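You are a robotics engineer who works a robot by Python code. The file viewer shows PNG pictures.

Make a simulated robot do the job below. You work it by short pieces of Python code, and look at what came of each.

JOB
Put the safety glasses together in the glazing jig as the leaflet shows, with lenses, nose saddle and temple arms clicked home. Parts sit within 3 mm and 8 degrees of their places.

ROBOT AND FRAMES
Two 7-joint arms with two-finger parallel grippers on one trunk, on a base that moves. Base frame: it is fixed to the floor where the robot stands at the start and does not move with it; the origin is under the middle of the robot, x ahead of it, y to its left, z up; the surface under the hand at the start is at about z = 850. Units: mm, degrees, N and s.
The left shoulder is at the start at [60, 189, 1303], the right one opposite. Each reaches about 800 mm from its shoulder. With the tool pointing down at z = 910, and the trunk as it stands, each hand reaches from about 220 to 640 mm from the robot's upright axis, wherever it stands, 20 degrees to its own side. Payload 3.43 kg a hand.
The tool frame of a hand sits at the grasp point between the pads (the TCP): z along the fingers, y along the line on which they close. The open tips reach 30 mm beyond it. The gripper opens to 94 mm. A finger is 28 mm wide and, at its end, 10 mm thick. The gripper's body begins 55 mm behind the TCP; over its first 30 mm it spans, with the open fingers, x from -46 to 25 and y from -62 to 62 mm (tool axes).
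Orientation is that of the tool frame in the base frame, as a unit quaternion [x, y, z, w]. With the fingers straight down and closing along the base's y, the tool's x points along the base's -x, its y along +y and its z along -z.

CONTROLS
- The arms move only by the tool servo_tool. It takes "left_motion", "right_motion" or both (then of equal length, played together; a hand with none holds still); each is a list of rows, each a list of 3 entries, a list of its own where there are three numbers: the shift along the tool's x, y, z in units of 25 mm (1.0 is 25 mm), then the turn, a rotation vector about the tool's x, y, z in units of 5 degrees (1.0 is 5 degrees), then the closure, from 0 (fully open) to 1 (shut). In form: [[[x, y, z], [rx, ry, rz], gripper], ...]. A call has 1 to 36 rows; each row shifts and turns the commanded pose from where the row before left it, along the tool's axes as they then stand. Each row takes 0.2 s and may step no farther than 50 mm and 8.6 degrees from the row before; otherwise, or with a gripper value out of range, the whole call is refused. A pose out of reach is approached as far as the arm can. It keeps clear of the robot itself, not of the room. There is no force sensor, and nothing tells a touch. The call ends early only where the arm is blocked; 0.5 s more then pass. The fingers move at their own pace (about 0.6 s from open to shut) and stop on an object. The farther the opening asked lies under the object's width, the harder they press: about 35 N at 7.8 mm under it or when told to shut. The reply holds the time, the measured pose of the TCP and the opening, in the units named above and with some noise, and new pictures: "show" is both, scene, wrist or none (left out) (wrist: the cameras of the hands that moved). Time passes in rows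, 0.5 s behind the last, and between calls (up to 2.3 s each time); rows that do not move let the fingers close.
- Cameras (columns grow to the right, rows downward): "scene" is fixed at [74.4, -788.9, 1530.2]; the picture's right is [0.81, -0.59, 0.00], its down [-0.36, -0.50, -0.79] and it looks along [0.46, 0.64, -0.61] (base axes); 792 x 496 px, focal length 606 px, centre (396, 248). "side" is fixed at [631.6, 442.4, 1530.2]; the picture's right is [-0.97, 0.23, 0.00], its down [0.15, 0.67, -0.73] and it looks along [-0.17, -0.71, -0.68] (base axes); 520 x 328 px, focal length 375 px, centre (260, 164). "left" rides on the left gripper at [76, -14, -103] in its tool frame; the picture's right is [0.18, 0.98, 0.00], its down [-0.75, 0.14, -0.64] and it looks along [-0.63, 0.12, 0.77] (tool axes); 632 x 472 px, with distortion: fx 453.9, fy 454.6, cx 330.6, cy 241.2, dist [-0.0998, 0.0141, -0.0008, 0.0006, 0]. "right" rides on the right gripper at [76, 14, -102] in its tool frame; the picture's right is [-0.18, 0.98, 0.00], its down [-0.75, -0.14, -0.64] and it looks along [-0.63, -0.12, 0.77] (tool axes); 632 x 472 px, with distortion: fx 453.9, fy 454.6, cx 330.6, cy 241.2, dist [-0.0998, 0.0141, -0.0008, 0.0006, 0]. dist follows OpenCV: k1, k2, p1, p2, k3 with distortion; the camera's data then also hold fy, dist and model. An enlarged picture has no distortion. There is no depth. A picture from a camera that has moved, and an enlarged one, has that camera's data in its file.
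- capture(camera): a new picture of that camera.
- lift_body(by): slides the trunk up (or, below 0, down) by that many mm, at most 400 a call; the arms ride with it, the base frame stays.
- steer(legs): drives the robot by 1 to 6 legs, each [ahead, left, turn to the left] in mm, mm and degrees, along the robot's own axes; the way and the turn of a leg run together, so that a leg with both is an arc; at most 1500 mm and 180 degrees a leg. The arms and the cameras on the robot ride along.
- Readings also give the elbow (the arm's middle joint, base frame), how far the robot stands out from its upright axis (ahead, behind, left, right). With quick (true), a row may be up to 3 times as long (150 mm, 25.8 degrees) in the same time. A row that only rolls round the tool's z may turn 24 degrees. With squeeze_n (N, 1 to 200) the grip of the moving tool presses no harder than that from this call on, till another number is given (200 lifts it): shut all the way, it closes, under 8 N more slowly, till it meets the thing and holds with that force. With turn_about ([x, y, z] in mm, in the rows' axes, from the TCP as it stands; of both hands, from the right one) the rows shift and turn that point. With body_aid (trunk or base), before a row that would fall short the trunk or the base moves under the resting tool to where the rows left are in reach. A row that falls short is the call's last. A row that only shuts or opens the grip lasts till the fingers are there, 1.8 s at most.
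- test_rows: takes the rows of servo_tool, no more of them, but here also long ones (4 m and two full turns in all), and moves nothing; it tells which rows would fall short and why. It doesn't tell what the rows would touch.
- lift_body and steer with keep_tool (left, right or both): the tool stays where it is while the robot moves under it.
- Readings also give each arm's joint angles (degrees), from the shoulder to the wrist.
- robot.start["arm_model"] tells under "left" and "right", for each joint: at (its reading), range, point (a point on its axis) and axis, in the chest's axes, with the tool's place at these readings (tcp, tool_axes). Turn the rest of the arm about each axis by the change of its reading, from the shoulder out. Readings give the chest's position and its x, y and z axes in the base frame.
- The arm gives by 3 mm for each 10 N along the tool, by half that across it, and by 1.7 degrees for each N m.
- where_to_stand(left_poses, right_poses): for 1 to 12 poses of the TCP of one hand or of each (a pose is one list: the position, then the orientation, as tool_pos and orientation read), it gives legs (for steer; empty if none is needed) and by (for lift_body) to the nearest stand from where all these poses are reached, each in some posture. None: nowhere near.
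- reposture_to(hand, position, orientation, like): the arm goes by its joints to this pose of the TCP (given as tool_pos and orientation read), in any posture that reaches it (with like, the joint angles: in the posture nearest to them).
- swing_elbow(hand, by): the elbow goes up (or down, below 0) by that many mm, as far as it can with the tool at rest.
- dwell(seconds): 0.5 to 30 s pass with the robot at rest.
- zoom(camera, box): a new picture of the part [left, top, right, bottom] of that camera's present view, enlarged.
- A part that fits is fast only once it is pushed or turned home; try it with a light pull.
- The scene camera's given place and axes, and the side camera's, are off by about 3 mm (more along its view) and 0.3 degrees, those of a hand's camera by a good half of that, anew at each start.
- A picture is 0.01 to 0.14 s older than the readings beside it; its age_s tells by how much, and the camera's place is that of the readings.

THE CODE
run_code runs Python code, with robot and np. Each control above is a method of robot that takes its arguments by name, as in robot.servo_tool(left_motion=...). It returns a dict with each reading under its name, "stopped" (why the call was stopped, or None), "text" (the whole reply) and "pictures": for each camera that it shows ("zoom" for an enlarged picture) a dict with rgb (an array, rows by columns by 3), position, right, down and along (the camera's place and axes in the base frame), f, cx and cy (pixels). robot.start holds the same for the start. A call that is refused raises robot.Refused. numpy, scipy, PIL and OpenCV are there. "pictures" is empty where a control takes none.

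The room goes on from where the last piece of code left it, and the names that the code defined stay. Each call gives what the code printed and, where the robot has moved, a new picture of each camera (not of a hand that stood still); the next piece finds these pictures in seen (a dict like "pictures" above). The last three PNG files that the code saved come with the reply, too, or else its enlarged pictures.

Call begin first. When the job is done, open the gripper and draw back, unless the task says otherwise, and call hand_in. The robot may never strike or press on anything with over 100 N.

Request:
begin()

```text
The code runs in /workdir/runs/start0.
time: 0.0
left_tool_pos: [394.1, 131.3, 1169.0]
left_orientation: [-0.001, 1.0, 0.0, 0.0]
left_width: 94.0
left_joint angles: [-10.0, 25.0, -3.3, 124.7, -0.2, 33.5, 10.2]
left_elbow: [216.1, 160.5, 1581.2]
right_tool_pos: [312.8, -158.1, 1113.4]
right_orientation: [0.0, 1.0, 0.0, -0.001]
right_width: 94.0
right_joint angles: [-7.3, 3.2, 35.1, 123.1, 0.0, 18.7, 7.3]
right_elbow: [191.1, -172.0, 1563.2]
trunk travel left (down, up): [-875.0, 115.0]
robot x, y, heading: [2.4, 1.4, -0.1]
stands out: [441.0, 230.0, 265.0, 262.0]
chest position: [1.4, -0.4, 1303.2]
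chest axes: [[1.0, 0.0, -0.0012], [0.0, 1.0, 0.0001], [0.0012, -0.0001, 1.0]]
at 0 s; pictures: scene, right, left, side
```

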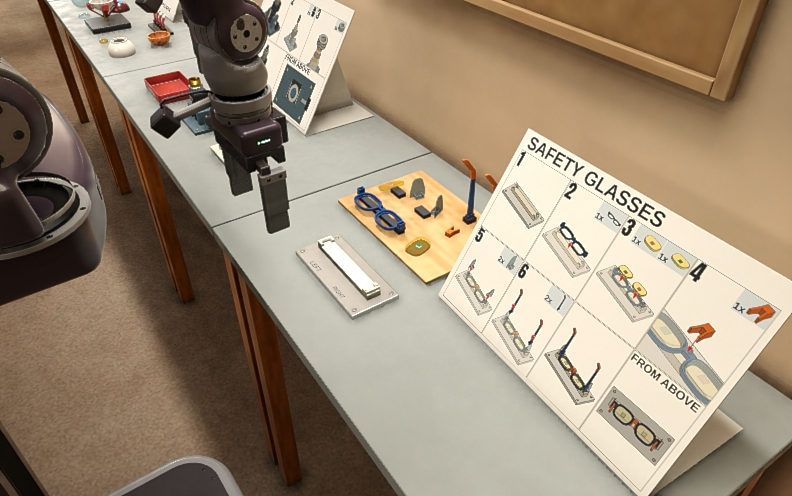

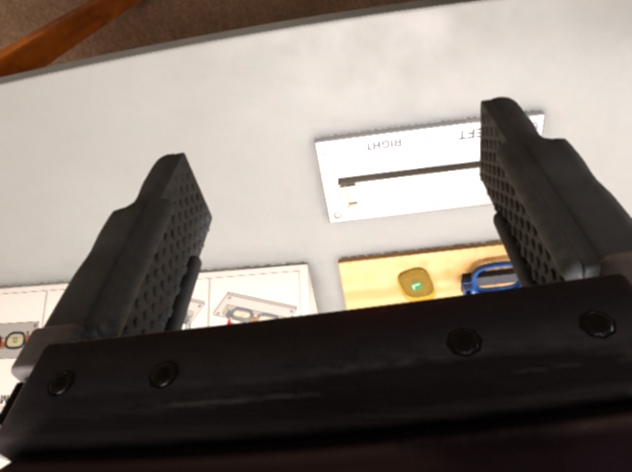

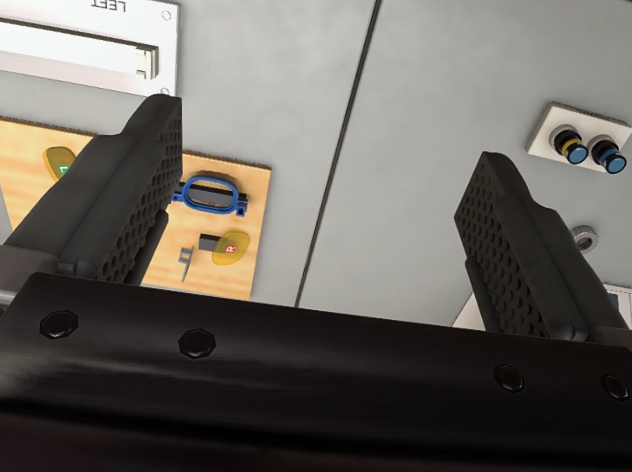

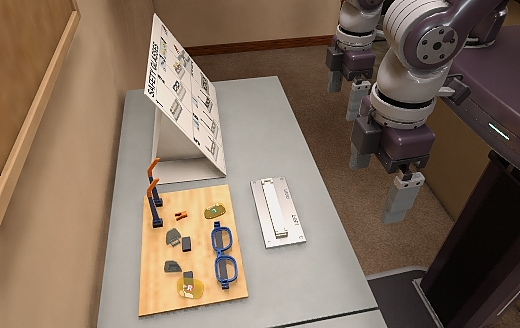

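```python
from PIL import Image
def save(p,name):
    Image.fromarray(p['rgb']).save(name)
r=robot.zoom(camera='scene',box=[430,120,792,496]); save(r['pictures']['zoom'],'a.png'); print(r['text'], r['pictures']['zoom']['rgb'].shape)
r=robot.zoom(camera='scene',box=[330,150,510,290]); save(r['pictures']['zoom'],'b.png')
r=robot.zoom(camera='side',box=[125,150,315,320]); save(r['pictures']['zoom'],'c.png')
print(robot.start.keys())
print(robot.start['arm_model'])
```

```text
1.32 times; it has an f, cx and cy of its own (496, 792, 3)
dict_keys(['stopped', 'text', 'time', 'left_tool_pos', 'left_orientation', 'left_width', 'left_joint angles', 'left_elbow', 'right_tool_pos', 'right_orientation', 'right_width', 'right_joint angles', 'right_elbow', 'trunk travel left (down, up)', 'robot x, y, heading', 'stands out', 'chest position', 'chest axes', 'pictures', 'arm_model'])
{'left': {'at': [-10.03, 25.04, -3.31, 124.7, -0.18, 33.51, 10.2], 'range': [[-129.0, 129.0], [-18.0, 155.0], [-26.0, 95.0], [2.0, 147.0], [-164.0, 164.0], [-115.0, 55.0], [-172.0, 172.0]], 'point': [[58.6, 188.9, -99.5], [58.5, 188.9, 0.5], [124.5, 177.2, 144.4], [213.9, 161.4, 279.1], [289.5, 148.0, 226.3], [389.9, 130.3, 73.2], [390.1, 130.4, 3.2]], 'axis': [[-0.0012, 0.0001, 1.0], [0.1742, 0.9847, 0.0001], [0.1742, 0.9847, 0.0001], [0.1742, 0.9847, 0.0001], [-0.5455, 0.0964, 0.8325], [0.1767, 0.9843, 0.0018], [-0.0026, -0.0014, 1.0]], 'slides': [False, False, False, False, False, False, False], 'tcp': [390.4, 130.6, -131.8], 'tool_axes': [[-1.0, -0.0004, -0.0026], [-0.0004, 1.0, 0.0014], [0.0026, 0.0014, -1.0]]}, 'right': {'at': [-7.27, 3.23, 35.05, 123.06, -0.03, 18.65, 7.3], 'range': [[-129.0, 129.0], [-18.0, 155.0], [-26.0, 95.0], [2.0, 147.0], [-164.0, 164.0], [-115.0, 55.0], [-172.0, 172.0]], 'point':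 [[58.6, -188.7, -99.5], [58.5, -188.7, 0.5], [67.1, -187.6, 159.0], [191.6, -171.7, 262.3], [251.7, -164.0, 191.4], [310.3, -156.6, 17.2], [310.4, -156.6, -52.8]], 'axis': [[0.0012, -0.0001, -1.0], [-0.1265, 0.992, -0.0002], [-0.1265, 0.992, -0.0002], [-0.1265, 0.992, -0.0002], [0.3184, 0.0404, -0.9471], [-0.127, 0.9919, -0.0004], [0.0012, -0.0002, -1.0]], 'slides': [False, False, False, False, False, False, False], 'tcp': [310.6, -156.7, -187.8], 'tool_axes': [[-1.0, 0.0, -0.0012], [0.0001, 1.0, -0.0002], [0.0012, -0.0002, -1.0]]}}
at 0 s; pictures: a.png, b.png, c.png
```

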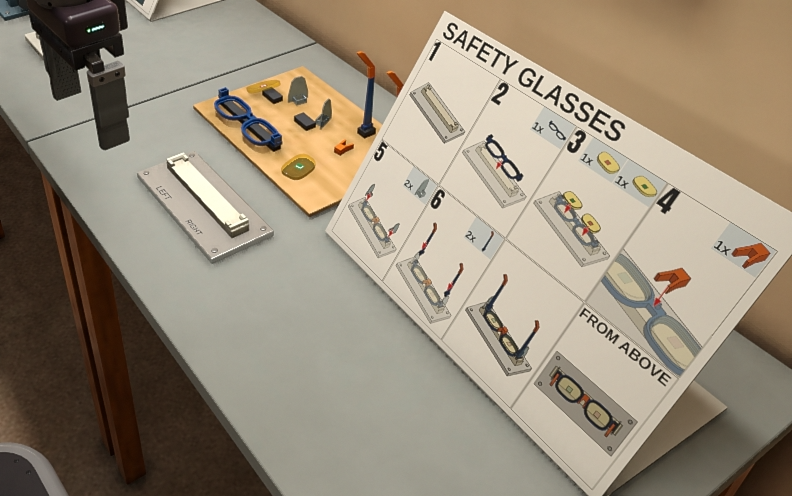

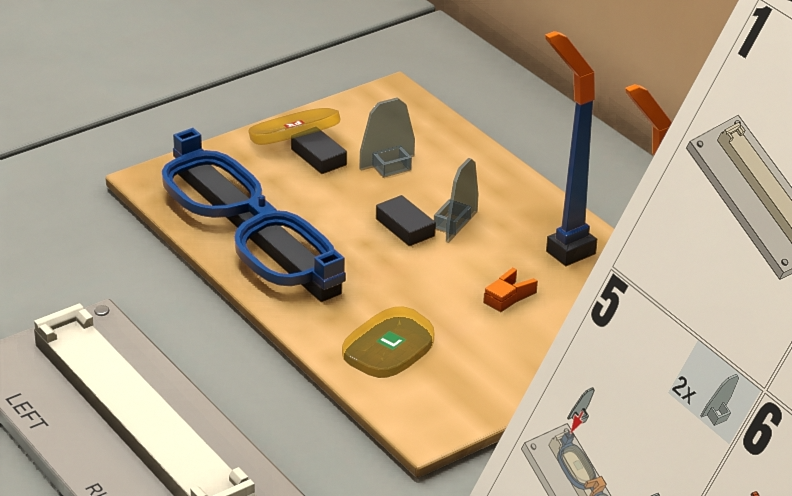

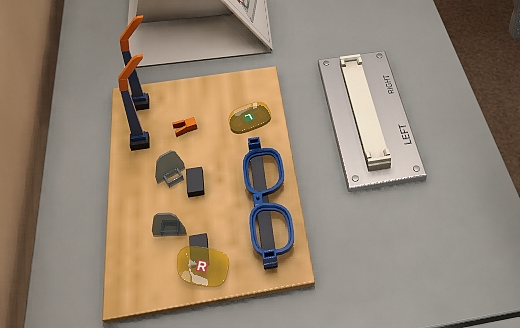

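```python
def zs(cam,box,name):
    r=robot.zoom(camera=cam,box=box); save(r['pictures']['zoom'],name); return r['pictures']['zoom']
zs('scene',[490,150,640,290],'a.png')
zs('scene',[590,205,722,325],'b.png')
zs('scene',[635,265,792,410],'c.png')
```

```text
at 0 s; pictures: a.png, b.png, c.png
```

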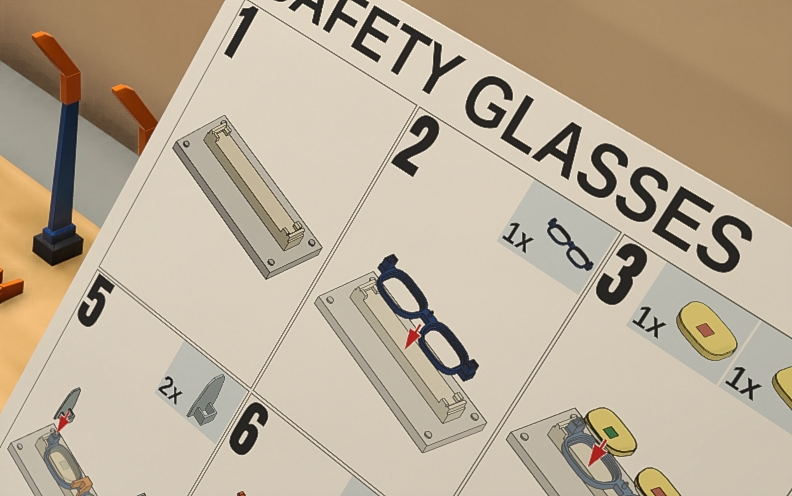

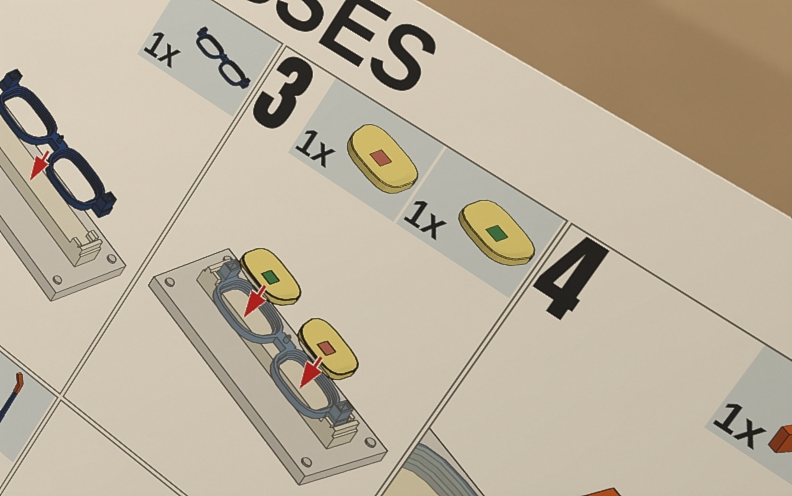

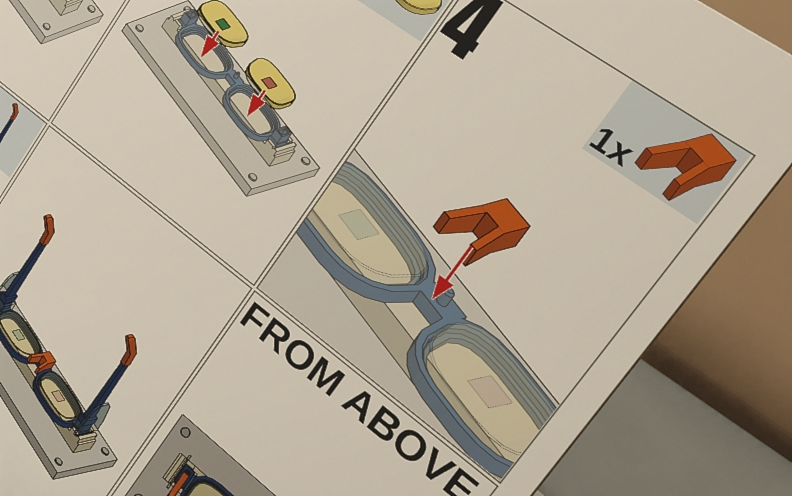

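```python
zs('scene',[440,230,572,330],'a.png')
zs('scene',[480,280,612,410],'b.png')
zs('scene',[580,370,712,470],'c.png')
```

```text
at 0 s; pictures: a.png, b.png, c.png
```

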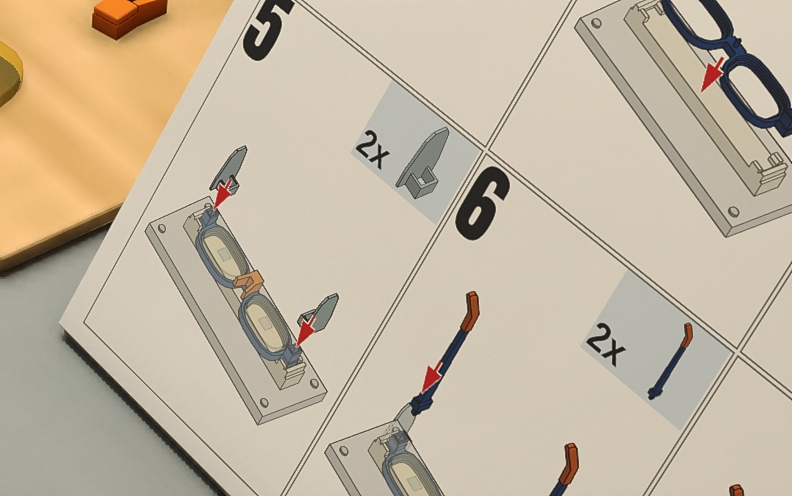

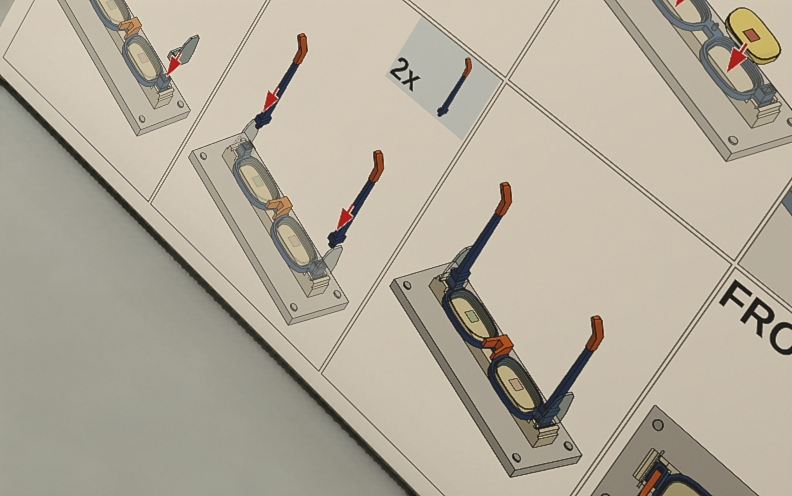

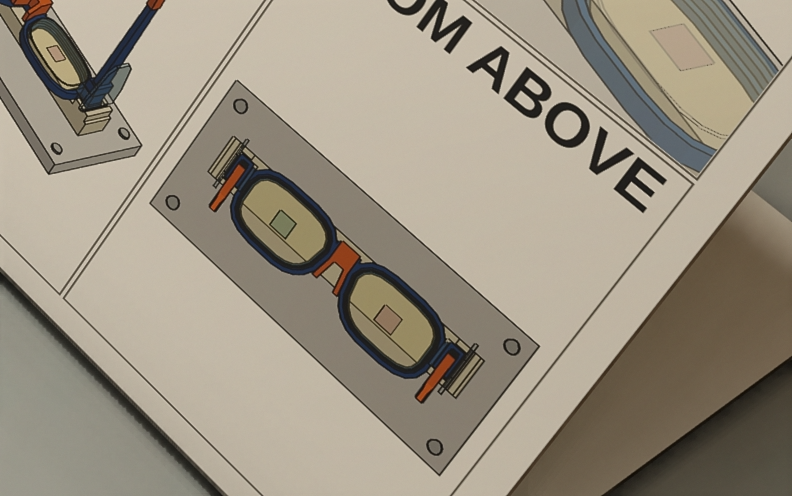

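```python
import cv2
from scipy.spatial.transform import Rotation as Rot
np.set_printoptions(precision=2,suppress=True)
def ray(p,u,v):
    f=p['f']
    if 'dist' in p and p['dist'] is not None:
        K=np.array([[f,0,p['cx']],[0,p.get('fy',f),p['cy']],[0,0,1.]])
        x,y=cv2.undistortPoints(np.array([[[u,v]]],float),K,np.array(p['dist'],float))[0,0]
    else:
        x=(u-p['cx'])/f; y=(v-p['cy'])/f
    d=np.array(p['along'])+x*np.array(p['right'])+y*np.array(p['down'])
    return np.array(p['position'],float),d/np.linalg.norm(d)
def onz(p,u,v,z):
    o,d=ray(p,u,v); return o+d*(z-o[2])/d[2]
def proj(p,P):
    P=np.atleast_2d(np.array(P,float))-np.array(p['position'])
    c=np.stack([P@np.array(p['right']),P@np.array(p['down']),P@np.array(p['along'])],1)
    f=p['f']
    if 'dist' in p and p['dist'] is not None:
        K=np.array([[f,0,p['cx']],[0,p.get('fy',f),p['cy']],[0,0,1.]])
        return cv2.projectPoints(c,np.zeros(3),np.zeros(3),K,np.array(p['dist'],float))[0][:,0]
    return np.stack([p['cx']+f*c[:,0]/c[:,2],p['cy']+f*c[:,1]/c[:,2]],1)
def tri(*obs):
    A=np.zeros((3,3));b=np.zeros(3);L=[]
    for p,u,v in obs:
        o,d=ray(p,u,v);M=np.eye(3)-np.outer(d,d);A+=M;b+=M@o;L.append((o,M))
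    X=np.linalg.solve(A,b)
    return X,[round(float(np.linalg.norm(M@(X-o))),2) for o,M in L]
S=robot.start['pictures']
for k in S: print(k,{a:b for a,b in S[k].items() if a!='rgb'})
sc=S['scene'];sd=S['side']
print('jig corners',[onz(sc,*q,858) for q in [(296,251),(351,316),(398,295),(338,236)]])
print('tray',[onz(sc,*q,856) for q in [(339,200),(428,281),(411,168)]])
print('jig side',[onz(sd,*q,858) for q in [(250,181),(266,247),(306,240),(284,177)]])
zs('scene',[370,165,470,235],'a.png')
zs('side',[150,235,237,310],'b.png')
zs('scene',[290,225,410,325],'c.png')
```

```text
scene {'position': array([  74.4, -788.9, 1530.2]), 'right': array([ 0.81, -0.59,  0.  ]), 'down': array([-0.36, -0.5 , -0.79]), 'along': array([ 0.46,  0.64, -0.61]), 'f': 606.3, 'cx': 396.0, 'cy': 248.0, 'age_s': 0.1}
right {'position': array([ 236.9, -142.4, 1216.9]), 'right': array([0.18, 0.98, 0.  ]), 'down': array([ 0.75, -0.14,  0.64]), 'along': array([ 0.63, -0.12, -0.77]), 'f': 453.9, 'cx': 330.6, 'cy': 241.2, 'fy': 454.6, 'dist': array([-0.1 ,  0.01, -0.  ,  0.  ,  0.  ]), 'model': 'radial', 'age_s': 0.078}
left {'position': array([ 316.4,  114.6, 1271.4]), 'right': array([-0.19,  0.98,  0.  ]), 'down': array([0.75, 0.14, 0.64]), 'along': array([ 0.63,  0.12, -0.77]), 'f': 453.9, 'cx': 330.6, 'cy': 241.2, 'fy': 454.6, 'dist': array([-0.1 ,  0.01, -0.  ,  0.  ,  0.  ]), 'model': 'radial', 'age_s': 0.098}
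side {'position': array([ 631.6,  442.4, 1530.2]), 'right': array([-0.97,  0.23,  0.  ]), 'down': array([ 0.15,  0.67, -0.73]), 'along': array([-0.17, -0.71, -0.68]), 'f': 375.2, 'cx': 260.0, 'cy': 164.0, 'age_s': 0.09}
jig corners [array([431.2 ,   7.69, 858.  ]), array([ 421.46, -190.09,  858.  ]), array([ 510.34, -194.05,  858.  ]), array([515.77,   1.78, 858.  ])]
tray [array([582.46, 106.3 , 856.  ]), array([ 573.37, -193.78,  856.  ]), array([776.  , 121.84, 856.  ])]
jig side [array([ 507.9 , -200.37,  858.  ]), array([515.3,  -2. , 858. ]), array([427.17,   0.18, 858.  ]), array([ 421.37, -194.72,  858.  ])]
at 0 s; pictures: a.png, b.png, c.png
```

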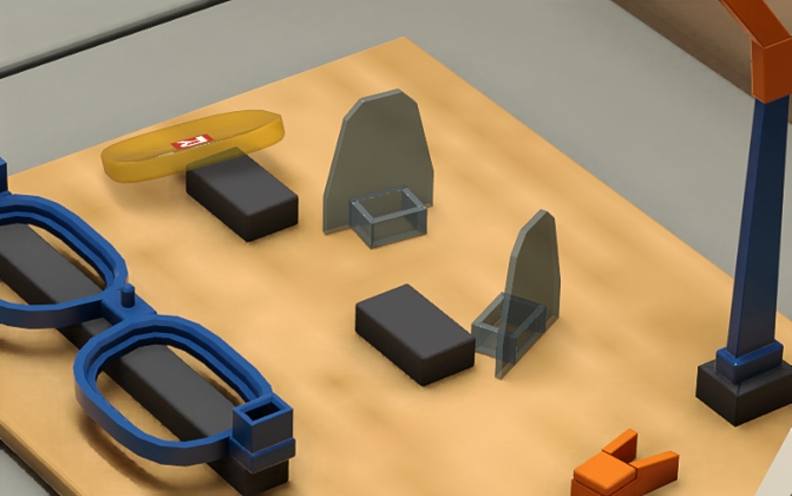

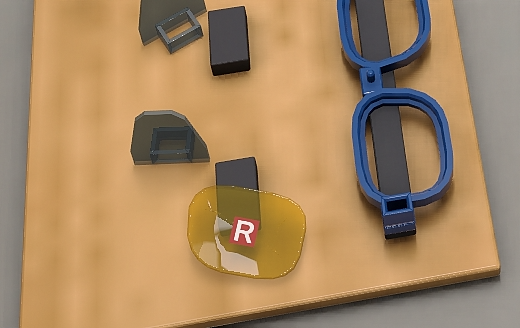

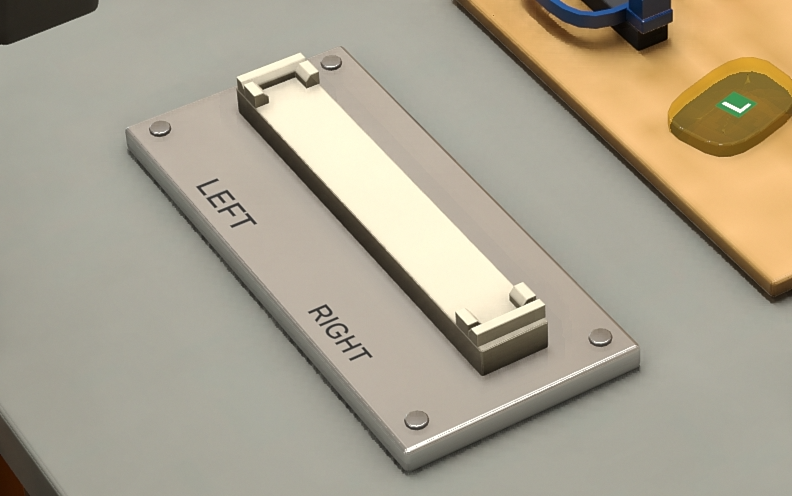

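```python
st={'r':robot.start}
def upd(r):
    st['r']=r
    if r.get('stopped'): print('STOPPED',r['stopped'])
    return r
def pose(h,r=None):
    r=r or st['r']
    return np.array(r[h+'_tool_pos'],float),Rot.from_quat(r[h+'_orientation'])
zA=zs('scene',[330,150,510,290],'a.png')
zB=zs('side',[125,150,315,320],'b.png')
pts={'L':((391,340),(248,118)),'R':((294,124),(201,266)),'peg':((262,198),(258,194)),'tip1':((551,35),(138,56)),'tip2':((632,87),(139,16)),
'sockR':((329,258),(253,140)),'sockL':((187,133),(269,256)),'saddle':((497,290),(180,124)),'sh1':((397,99),(165,214)),'sh2':((470,159),(170,152))}
for k,(a,b) in pts.items(): print(k,*tri((zA,*a),(zB,*b)))
print('leaflet top-left',tri((sc,527,128),(sd,144,93)),'bottom-left',tri((sc,440,295),(sd,226,174)))
print('table edge',onz(sc,213,226,850),onz(sc,385,480,850), onz(sd,387,326,850),onz(sd,277,76,850))
print('tray corner',tri((zA,418,470),(zB,276,67)),tri((zA,106,177),(zB,313,281)),tri((zA,399,72),(zB,103,318)))
print(robot.where_to_stand(left_poses=[[750,-50,900,0,1,0,0],[750,-130,900,0,1,0,0],[470,-170,880,0,1,0,0],[470,-20,880,0,1,0,0]])['text'])
```

```text
L [ 610.5  -117.95  866.19] [0.83, 0.83]
R [681.44  65.05 875.63] [0.81, 0.81]
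peg [615.22   2.2  885.14] [0.9, 0.9]
tip1 [ 712.86 -108.95 1003.17] [0.66, 0.66]
tip2 [ 710.02 -169.79 1004.04] [0.91, 0.91]
sockR [609.76 -66.7  887.95] [0.35, 0.35]
sockL [615.7   76.4  888.05] [1.24, 1.24]
saddle [ 684.42 -120.19  869.7 ] [4.59, 4.59]
sh1 [712.11  15.04 904.14] [4.44, 4.44]
sh2 [702.76 -59.29 906.64] [5.04, 5.04]
leaflet top-left (array([ 712.18, -240.85, 1118.3 ]), [0.04, 0.04]) bottom-left (array([ 563.27, -236.53,  860.56]), [0.89, 0.89])
table edge [344.17 179.11 850.  ] [ 305.01 -448.37  850.  ] [340.35 207.04 850.  ] [ 306.38 -692.14  850.  ]
tray corner (array([ 564.05, -198.75,  860.05]), [1.15, 1.15]) (array([576.19,  98.79, 862.52]), [0.04, 0.04]) (array([777.34,  90.57, 864.15]), [1.08, 1.08])
legs: [[225.0, -225.0, 0.0]]
by: -100.0
at 0 s; pictures: scene, side, a.png, b.png
```

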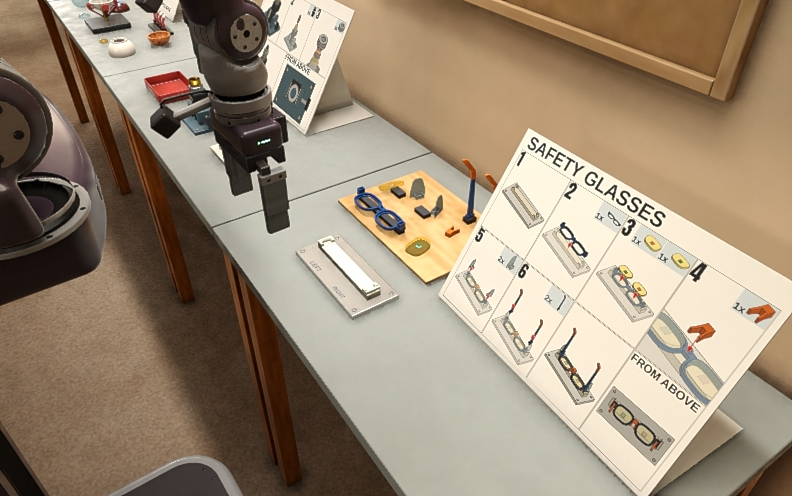

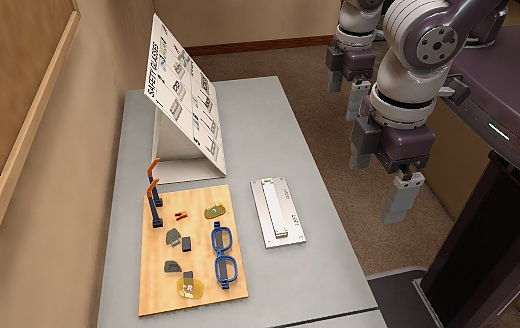

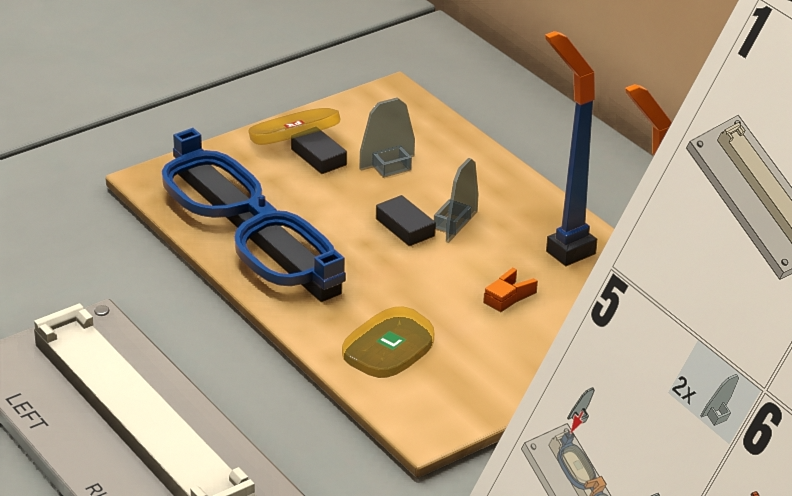

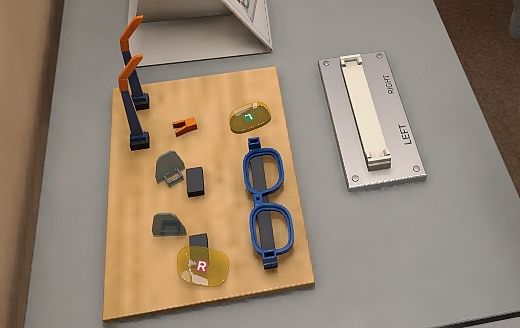

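```python
print('leg',onz(sc,291,484,0),onz(sc,186,302,0),onz(sc,268,450,0))
print('base',onz(sc,215,460,250),onz(sc,243,495,250),onz(sc,180,457,250))
print('base side',onz(sd,366,277,250),onz(sd,425,266,250), onz(sd,418,285,250))
print('col', [onz(sd,485,180,z) for z in (900,1000,1100)])
for legs in ([[750,-170,900,0,1,0,0],[470,-20,880,0,1,0,0]],):
    print(robot.where_to_stand(left_poses=legs)['text'])
zs('side',[340,100,520,328],'a.png')
```

```text
leg [378.   118.64   0.  ] [411.99 993.44   0.  ] [375.07 251.91   0.  ]
base [212.   131.19 250.  ] [227.92  10.04 250.  ] [147.73 187.78 250.  ]
base side [  74.27 -188.47  250.  ] [-167.99 -180.48  250.  ] [ -99.67 -114.35  250.  ]
col [array([-22.43, -38.57, 900.  ]), array([  81.35,   37.75, 1000.  ]), array([ 185.14,  114.07, 1100.  ])]
legs: [[300.0, -300.0, 0.0]]
by: 0.0
at 0 s; pictures: scene, side, a.png
```

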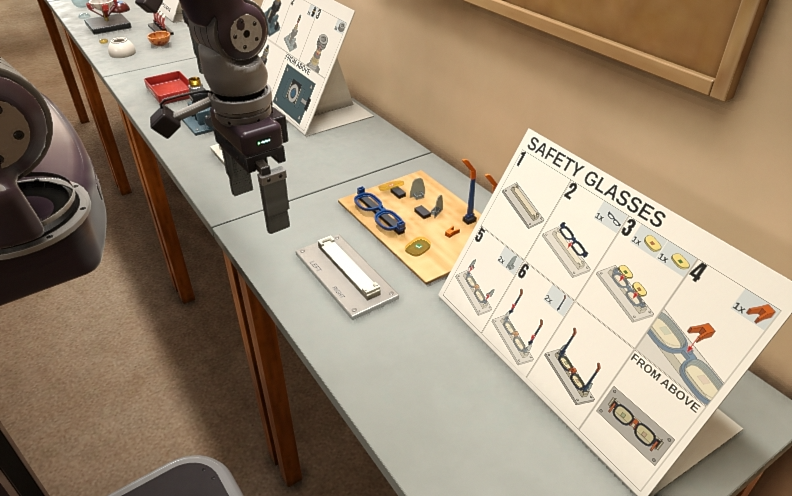

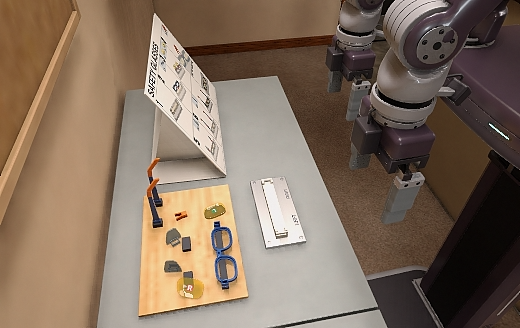

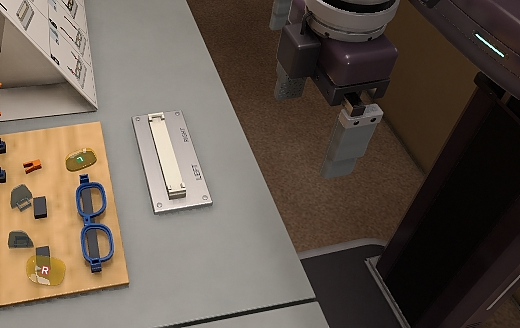

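```python
r=upd(robot.steer(legs=[[0,-210,0],[170,0,0]])); print(r['text'])
r=upd(robot.lift_body(by=-80)); print(r['text'])
```

```text
time: 3.3
left_tool_pos: [563.1, -82.0, 1168.7]
left_orientation: [-0.001, 1.0, 0.001, -0.002]
left_width: 94.0
left_joint angles: [-10.1, 25.2, -3.3, 124.6, -0.2, 33.7, 10.2]
left_elbow: [384.2, -51.2, 1584.1]
right_tool_pos: [484.0, -369.5, 1113.6]
right_orientation: [-0.001, 1.0, 0.0, -0.002]
right_width: 94.0
right_joint angles: [-7.3, 3.3, 35.0, 123.0, 0.0, 18.8, 7.3]
right_elbow: [362.8, -384.0, 1562.9]
trunk travel left (down, up): [-875.0, 115.0]
robot x, y, heading: [166.9, -209.0, -0.3]
stands out: [444.0, 249.0, 265.0, 262.0]
chest position: [172.4, -213.3, 1302.9]
chest axes: [[1.0, 0.0024, -0.0028], [-0.0024, 1.0, 0.0001], [0.0028, -0.0001, 1.0]]
time: 4.8
left_tool_pos: [560.7, -82.1, 1090.8]
left_orientation: [-0.002, 1.0, 0.001, 0.0]
left_width: 94.0
left_joint angles: [-10.0, 25.0, -3.3, 124.5, -0.2, 33.8, 10.2]
left_elbow: [382.1, -53.0, 1499.9]
right_tool_pos: [481.2, -368.3, 1034.3]
right_orientation: [-0.001, 1.0, 0.0, -0.001]
right_width: 94.0
right_joint angles: [-7.4, 3.4, 34.7, 123.2, 0.0, 18.8, 7.3]
right_elbow: [359.5, -385.4, 1485.0]
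trunk travel left (down, up): [-795.0, 195.0]
robot x, y, heading: [166.8, -209.0, -0.3]
stands out: [441.0, 249.0, 265.0, 262.0]
chest position: [169.3, -213.4, 1223.2]
chest axes: [[1.0, 0.0023, -0.0008], [-0.0023, 1.0, 0.0], [0.0008, 0.0, 1.0]]
at 5 s; pictures: scene, right, left, side
```

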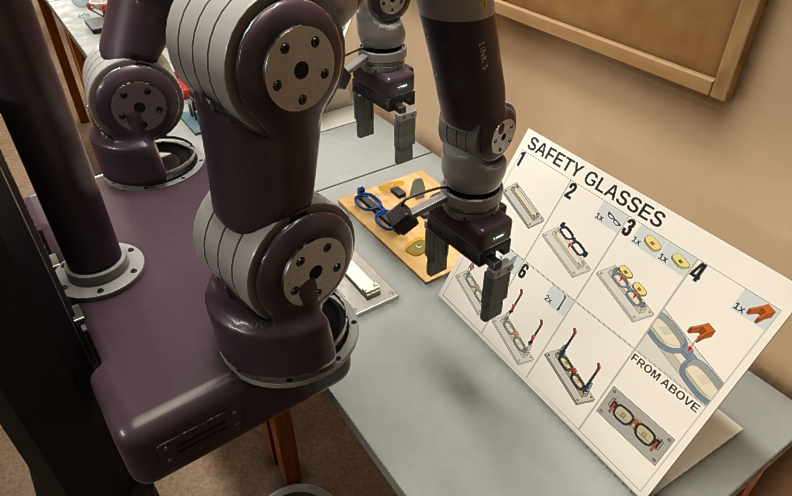

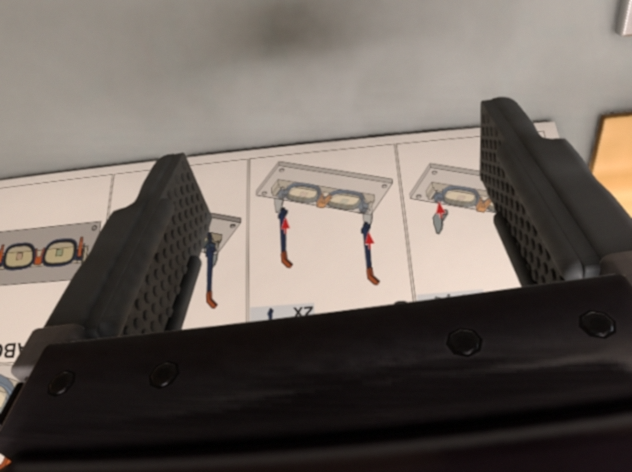

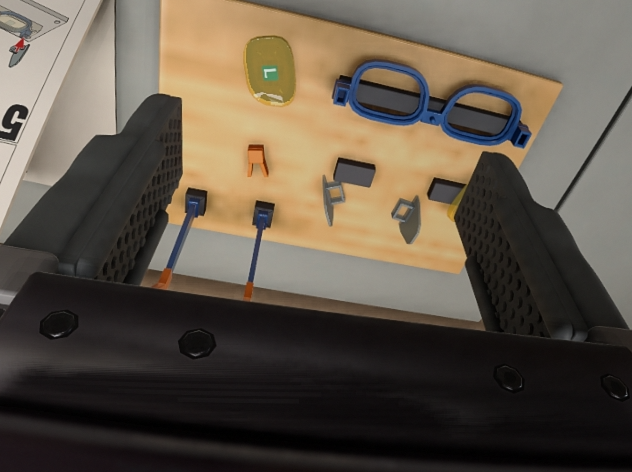

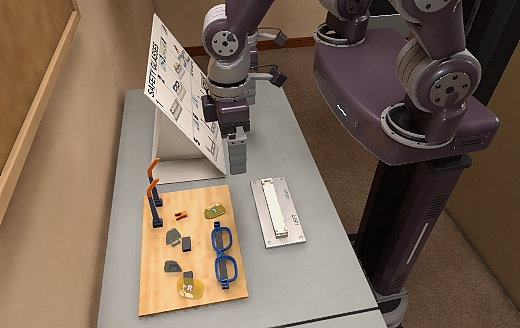

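```python
def zs(cam,box,name=None,flip=False):
    r=robot.zoom(camera=cam,box=[float(b) for b in box]); p=r['pictures']['zoom']
    if name:
        Image.fromarray(p['rgb'][::-1,::-1] if flip else p['rgb']).save(name)
    return p
zs('right',[0,210,105,290],'a.png',True)
zs('right',[245,150,405,290],'b.png',True)
zs('right',[400,150,505,240],'c.png',True)
```

```text
at 5 s; pictures: a.png, b.png, c.png
```

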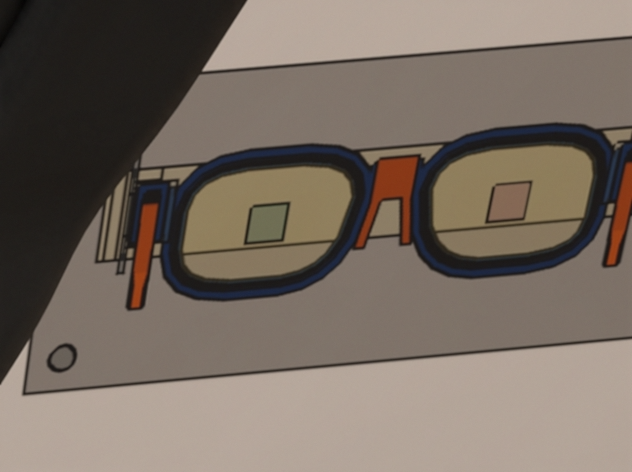

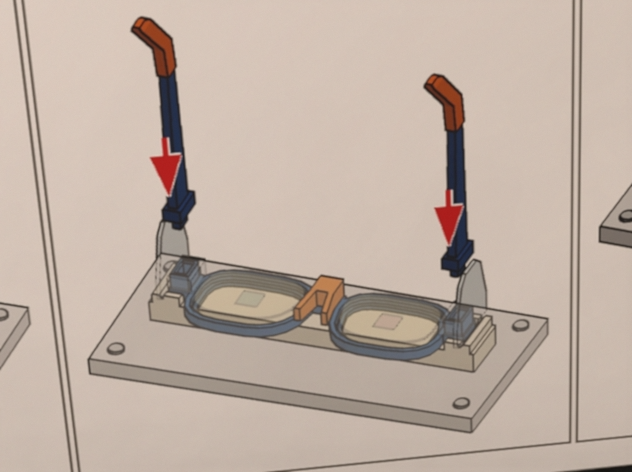

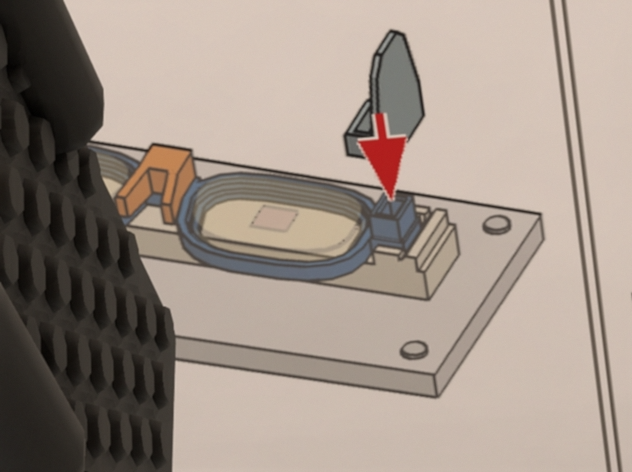

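```python
r=robot.capture(camera='left'); print(r['text'],r.keys())
print({a:b for a,b in r['pictures']['left'].items() if a!='rgb'})
np.set_printoptions(precision=3,suppress=True)
for i in range(4):
    r=robot.capture(camera='left'); p=r['pictures']['left']; print(p['position'],p['along'],p['right'],p['dist'])
for i in range(5):
    r=upd(robot.dwell(seconds=0.5)); print(r['left_tool_pos'],r['left_orientation'],r['left_width'],r['left_joint angles'])
z=zs('left',[220,20,380,140],'a.png',True); print({a:b for a,b in z.items() if a!='rgb'})
zs('left',[300,140,480,260],'b.png',True)
zs('left',[320,40,540,170],'c.png',True)
```

```text
taken dict_keys(['stopped', 'text', 'taken', 'pictures'])
{'position': array([ 483.9,  -96.8, 1192.4]), 'right': array([-0.19,  0.98,  0.  ]), 'down': array([0.75, 0.14, 0.64]), 'along': array([ 0.63,  0.12, -0.77]), 'f': 453.9, 'cx': 330.6, 'cy': 241.2, 'fy': 454.6, 'dist': array([-0.1 ,  0.01, -0.  ,  0.  ,  0.  ]), 'model': 'radial', 'age_s': 0.085}
[ 483.9  -96.8 1192.4] [ 0.63   0.121 -0.767] [-0.185  0.983  0.002] [-0.1    0.014 -0.001  0.001  0.   ]
[ 483.9  -96.8 1192.4] [ 0.63   0.121 -0.767] [-0.185  0.983  0.002] [-0.1    0.014 -0.001  0.001  0.   ]
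[ 483.9  -96.8 1192.4] [ 0.63   0.121 -0.767] [-0.185  0.983  0.002] [-0.1    0.014 -0.001  0.001  0.   ]
[ 483.9  -96.8 1192.4] [ 0.63   0.121 -0.767] [-0.185  0.983  0.002] [-0.1    0.014 -0.001  0.001  0.   ]
[560.9, -82.1, 1090.4] [-0.002, 1.0, 0.001, 0.0] 94.0 [-10.0, 25.0, -3.2, 124.5, -0.2, 33.7, 10.2]
[561.2, -82.1, 1090.3] [-0.002, 1.0, 0.001, 0.0] 94.0 [-10.0, 25.1, -3.2, 124.5, -0.2, 33.7, 10.2]
[561.7, -82.1, 1089.1] [-0.002, 1.0, 0.001, 0.0] 94.0 [-10.0, 25.1, -3.2, 124.5, -0.2, 33.7, 10.2]
[561.8, -82.1, 1089.0] [-0.002, 1.0, 0.001, 0.0] 94.0 [-10.0, 25.1, -3.2, 124.4, -0.2, 33.7, 10.2]
[561.7, -82.1, 1089.0] [-0.002, 1.0, 0.001, 0.0] 94.0 [-10.0, 25.1, -3.2, 124.4, -0.2, 33.7, 10.2]
{'position': array([ 484.7,  -97.8, 1191.2]), 'right': array([-0.186,  0.983,  0.002]), 'down': array([0.754, 0.142, 0.641]), 'along': array([ 0.629,  0.121, -0.768]), 'f': 1702.5, 'cx': 435.0, 'cy': 853.0, 'age_s': 0.095}
at 7 s; pictures: scene, side, a.png, b.png, c.png
```

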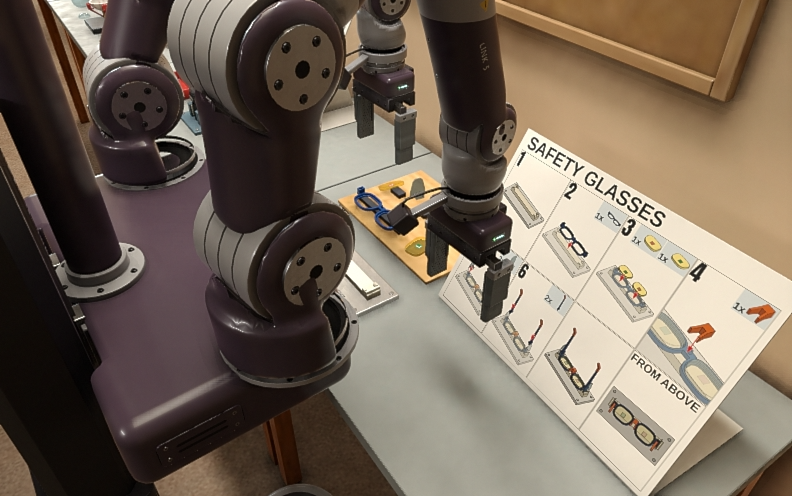

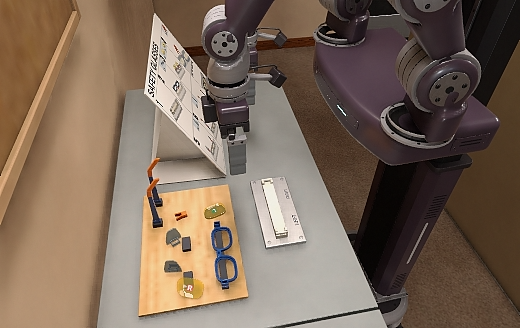

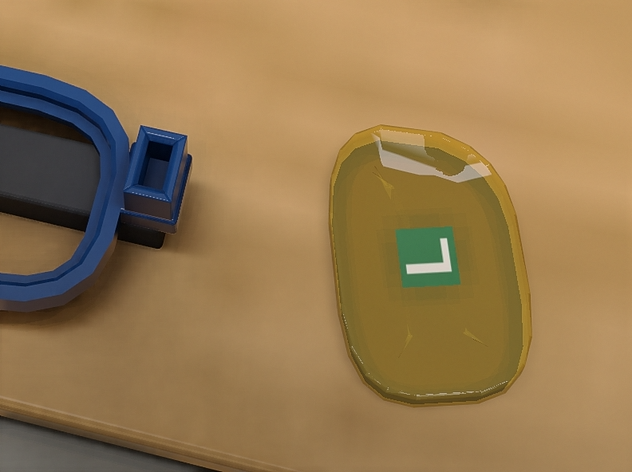

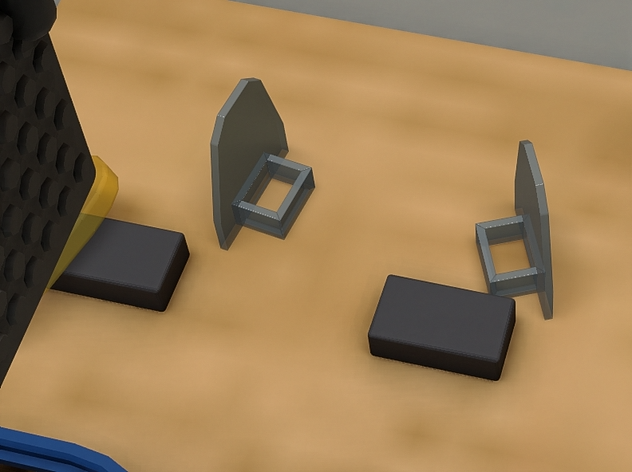

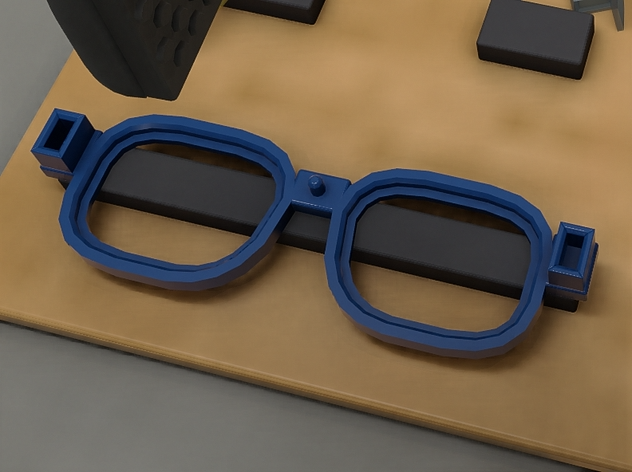

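```python
R0=Rot.from_quat([0,1,0,0])
def ori(yaw=0,pitch=0,roll=0):
    # yaw about base z; pitch about (yawed) y: + tips the fingers back toward robot; roll about (yawed) x
    return Rot.from_euler('z',yaw,degrees=True)*Rot.from_euler('y',pitch,degrees=True)*Rot.from_euler('x',roll,degrees=True)*R0
grip={'left':0.0,'right':0.0}
def gw(w): return float(np.clip(1-w/94.,0,1))
def mkrows(p0,Ra,p1,Rb,g,step=25,astep=6,nmin=1):
    dv=(Ra.inv()*Rb).as_rotvec(); ang=np.degrees(np.linalg.norm(dv)); d=np.array(p1,float)-p0
    n=int(max(nmin,np.ceil(np.linalg.norm(d)/step),np.ceil(ang/astep)))
    rows=[];Rk=Ra
    for k in range(n):
        rows.append([(Rk.inv().apply(d/n)/25).tolist(),(np.degrees(dv/n)/5).tolist(),g])
        Rk=Rk*Rot.from_rotvec(dv/n)
    return rows
def servo(h,rows,**kw):
    for i in range(0,len(rows),36):
        r=upd(robot.servo_tool(**{h+'_motion':rows[i:i+36]},**kw))
        if r['stopped']: break
    return r
def rep(h):
    p,R=pose(h); e=(R*R0.inv()).as_euler('ZYX',degrees=True)
    print(h,p,'ypr',np.round(e,2),'w',st['r'][h+'_width'],'t',st['r']['time'])
def move(h,p=None,R=None,g=None,step=25,astep=6,fix=0,quiet=False,**kw):
    p0,Ra=pose(h)
    if g is not None: grip[h]=g
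    p=p0 if p is None else np.array(p,float); R=Ra if R is None else R
    r=servo(h,mkrows(p0,Ra,p,R,grip[h],step,astep),**kw)
    for i in range(fix):
        if r['stopped']: break
        p0,Ra=pose(h)
        if np.linalg.norm(p0-p)<0.25 and (Ra.inv()*R).magnitude()<0.003: break
        r=servo(h,mkrows(p0,Ra,p,R,grip[h],step,astep))
    if not quiet: rep(h)
    return r
def test(h,p,R):
    p0,Ra=pose(h)
    print(robot.test_rows(**{h+'_motion':mkrows(p0,Ra,p,R,grip[h],45,8)})['text'])
print(ori(0,20).apply([0,0,1]))
test('left',[470,-95,990],ori(0,20))
test('left',[735,-170,900],ori(0,0))
test('left',[480,-20,890],ori(0,0))
test('left',[480,-20,890],ori(90,0))
test('left',[480,-170,890],ori(-90,0))
r=move('left',[470,-95,990],ori(0,20)); print(r['text'])
```

```text
[-0.342  0.    -0.94 ]
every row is in reach
every row is in reach
every row is in reach
every row is in reach
every row is in reach
left [467.4 -94.2 990.7] ypr [-0.14 19.92 -0.14] w 94.0 t 9.6
time: 9.6
left_tool_pos: [467.4, -94.2, 990.7]
left_orientation: [0.001, 0.985, -0.001, -0.173]
left_width: 94.0
left_joint angles: [-13.0, 37.0, 5.8, 125.7, 8.6, 31.1, 4.6]
left_elbow: [450.2, -72.0, 1443.6]
right_tool_pos: [481.4, -369.7, 1034.3]
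right_orientation: [-0.001, 1.0, 0.0, -0.001]
right_width: 94.0
right_joint angles: [-7.4, 3.5, 34.7, 123.2, 0.0, 18.7, 7.4]
right_elbow: [362.2, -383.1, 1483.0]
left joints allow a turn about the tool's z of: [170.0, -160.0]
trunk travel left (down, up): [-795.0, 195.0]
robot x, y, heading: [166.8, -209.0, -0.3]
stands out: [418.0, 249.0, 267.0, 262.0]
chest position: [169.2, -213.1, 1223.9]
chest axes: [[1.0, 0.0023, -0.0013], [-0.0023, 1.0, 0.0001], [0.0013, -0.0001, 1.0]]
at 10 s; pictures: scene, left, side
```

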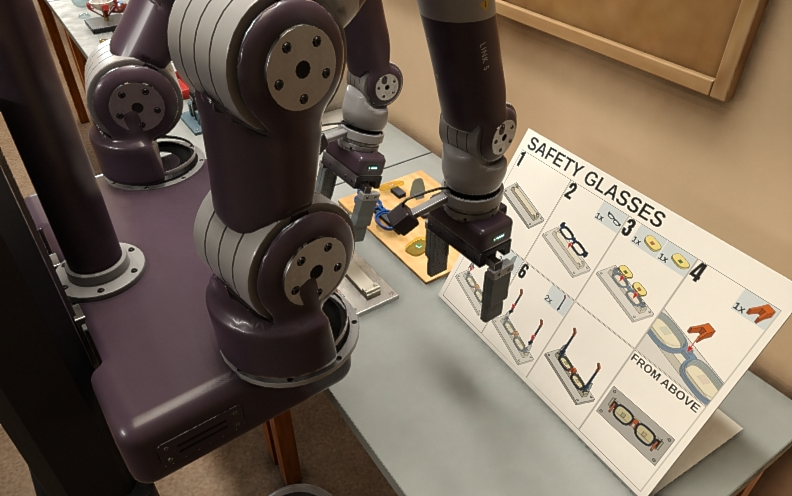

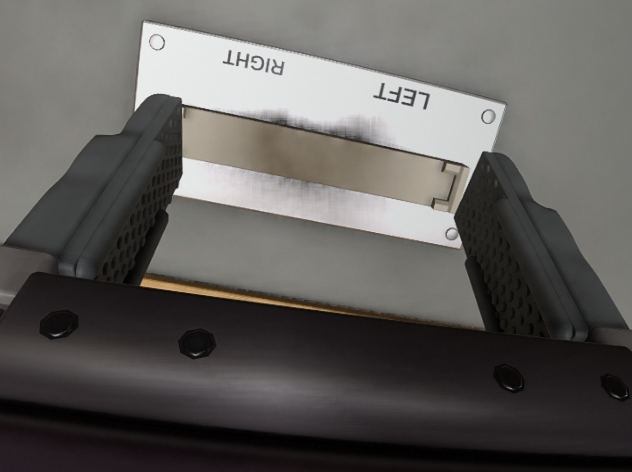

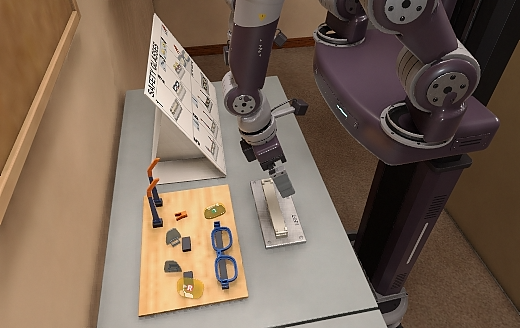

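```python
for i in range(3):
    upd(robot.dwell(seconds=0.5)); rep('left')
servo('left',[[[0,0,0],[0,0,0],0.0]]); rep('left')
servo('left',[[[0,0,0],[0,0,0],0.0]]); rep('left')
move('left',[470,-95,990],ori(0,20))
move('left',[470,-95,990],ori(0,20))
def zat(cam,P,half,name=None,flip=False,base=None):
    # zoom around the 3D point P; half = half-width in px of the normal picture
    p=base or robot.capture(camera=cam)['pictures'][cam]
    u,v=proj(p,P)[0]; H,W=p['rgb'].shape[:2]; hh=half*H/W
    u=np.clip(u,half,W-half); v=np.clip(v,hh,H-hh)
    return zs(cam,[u-half,v-hh,u+half,v+hh],name,flip)
move('left',[500,-30,950],ori(0,20))
z=zat('left',[478,-22,878],53,'a.png',True)
move('left',[500,-175,950],ori(0,20))
z=zat('left',[473,-175,878],53,'b.png',True)
```

```text
left [467.4 -94.2 990.7] ypr [-0.14 19.92 -0.14] w 94.0 t 10.1
left [467.4 -94.2 990.7] ypr [-0.14 19.92 -0.14] w 94.0 t 10.6
left [467.4 -94.2 990.7] ypr [-0.14 19.92 -0.14] w 94.0 t 11.1
left [467.4 -94.2 990.7] ypr [-0.14 19.92 -0.14] w 94.0 t 11.4
left [467.4 -94.2 990.7] ypr [-0.14 19.92 -0.14] w 94.0 t 11.7
left [471.1 -95.3 989. ] ypr [-0.14 20.04 -0.14] w 94.0 t 12.3
left [470.1 -93.5 991.2] ypr [-0.14 19.92 -0.14] w 94.0 t 12.7
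left [499.6 -30.7 949. ] ypr [ 0.19 20.39  0.38] w 94.0 t 14.1
left [ 500.8 -176.8  950.4] ypr [ 0.14 19.7   0.14] w 94.0 t 15.9
at 16 s; pictures: scene, left, side, a.png, b.png
```

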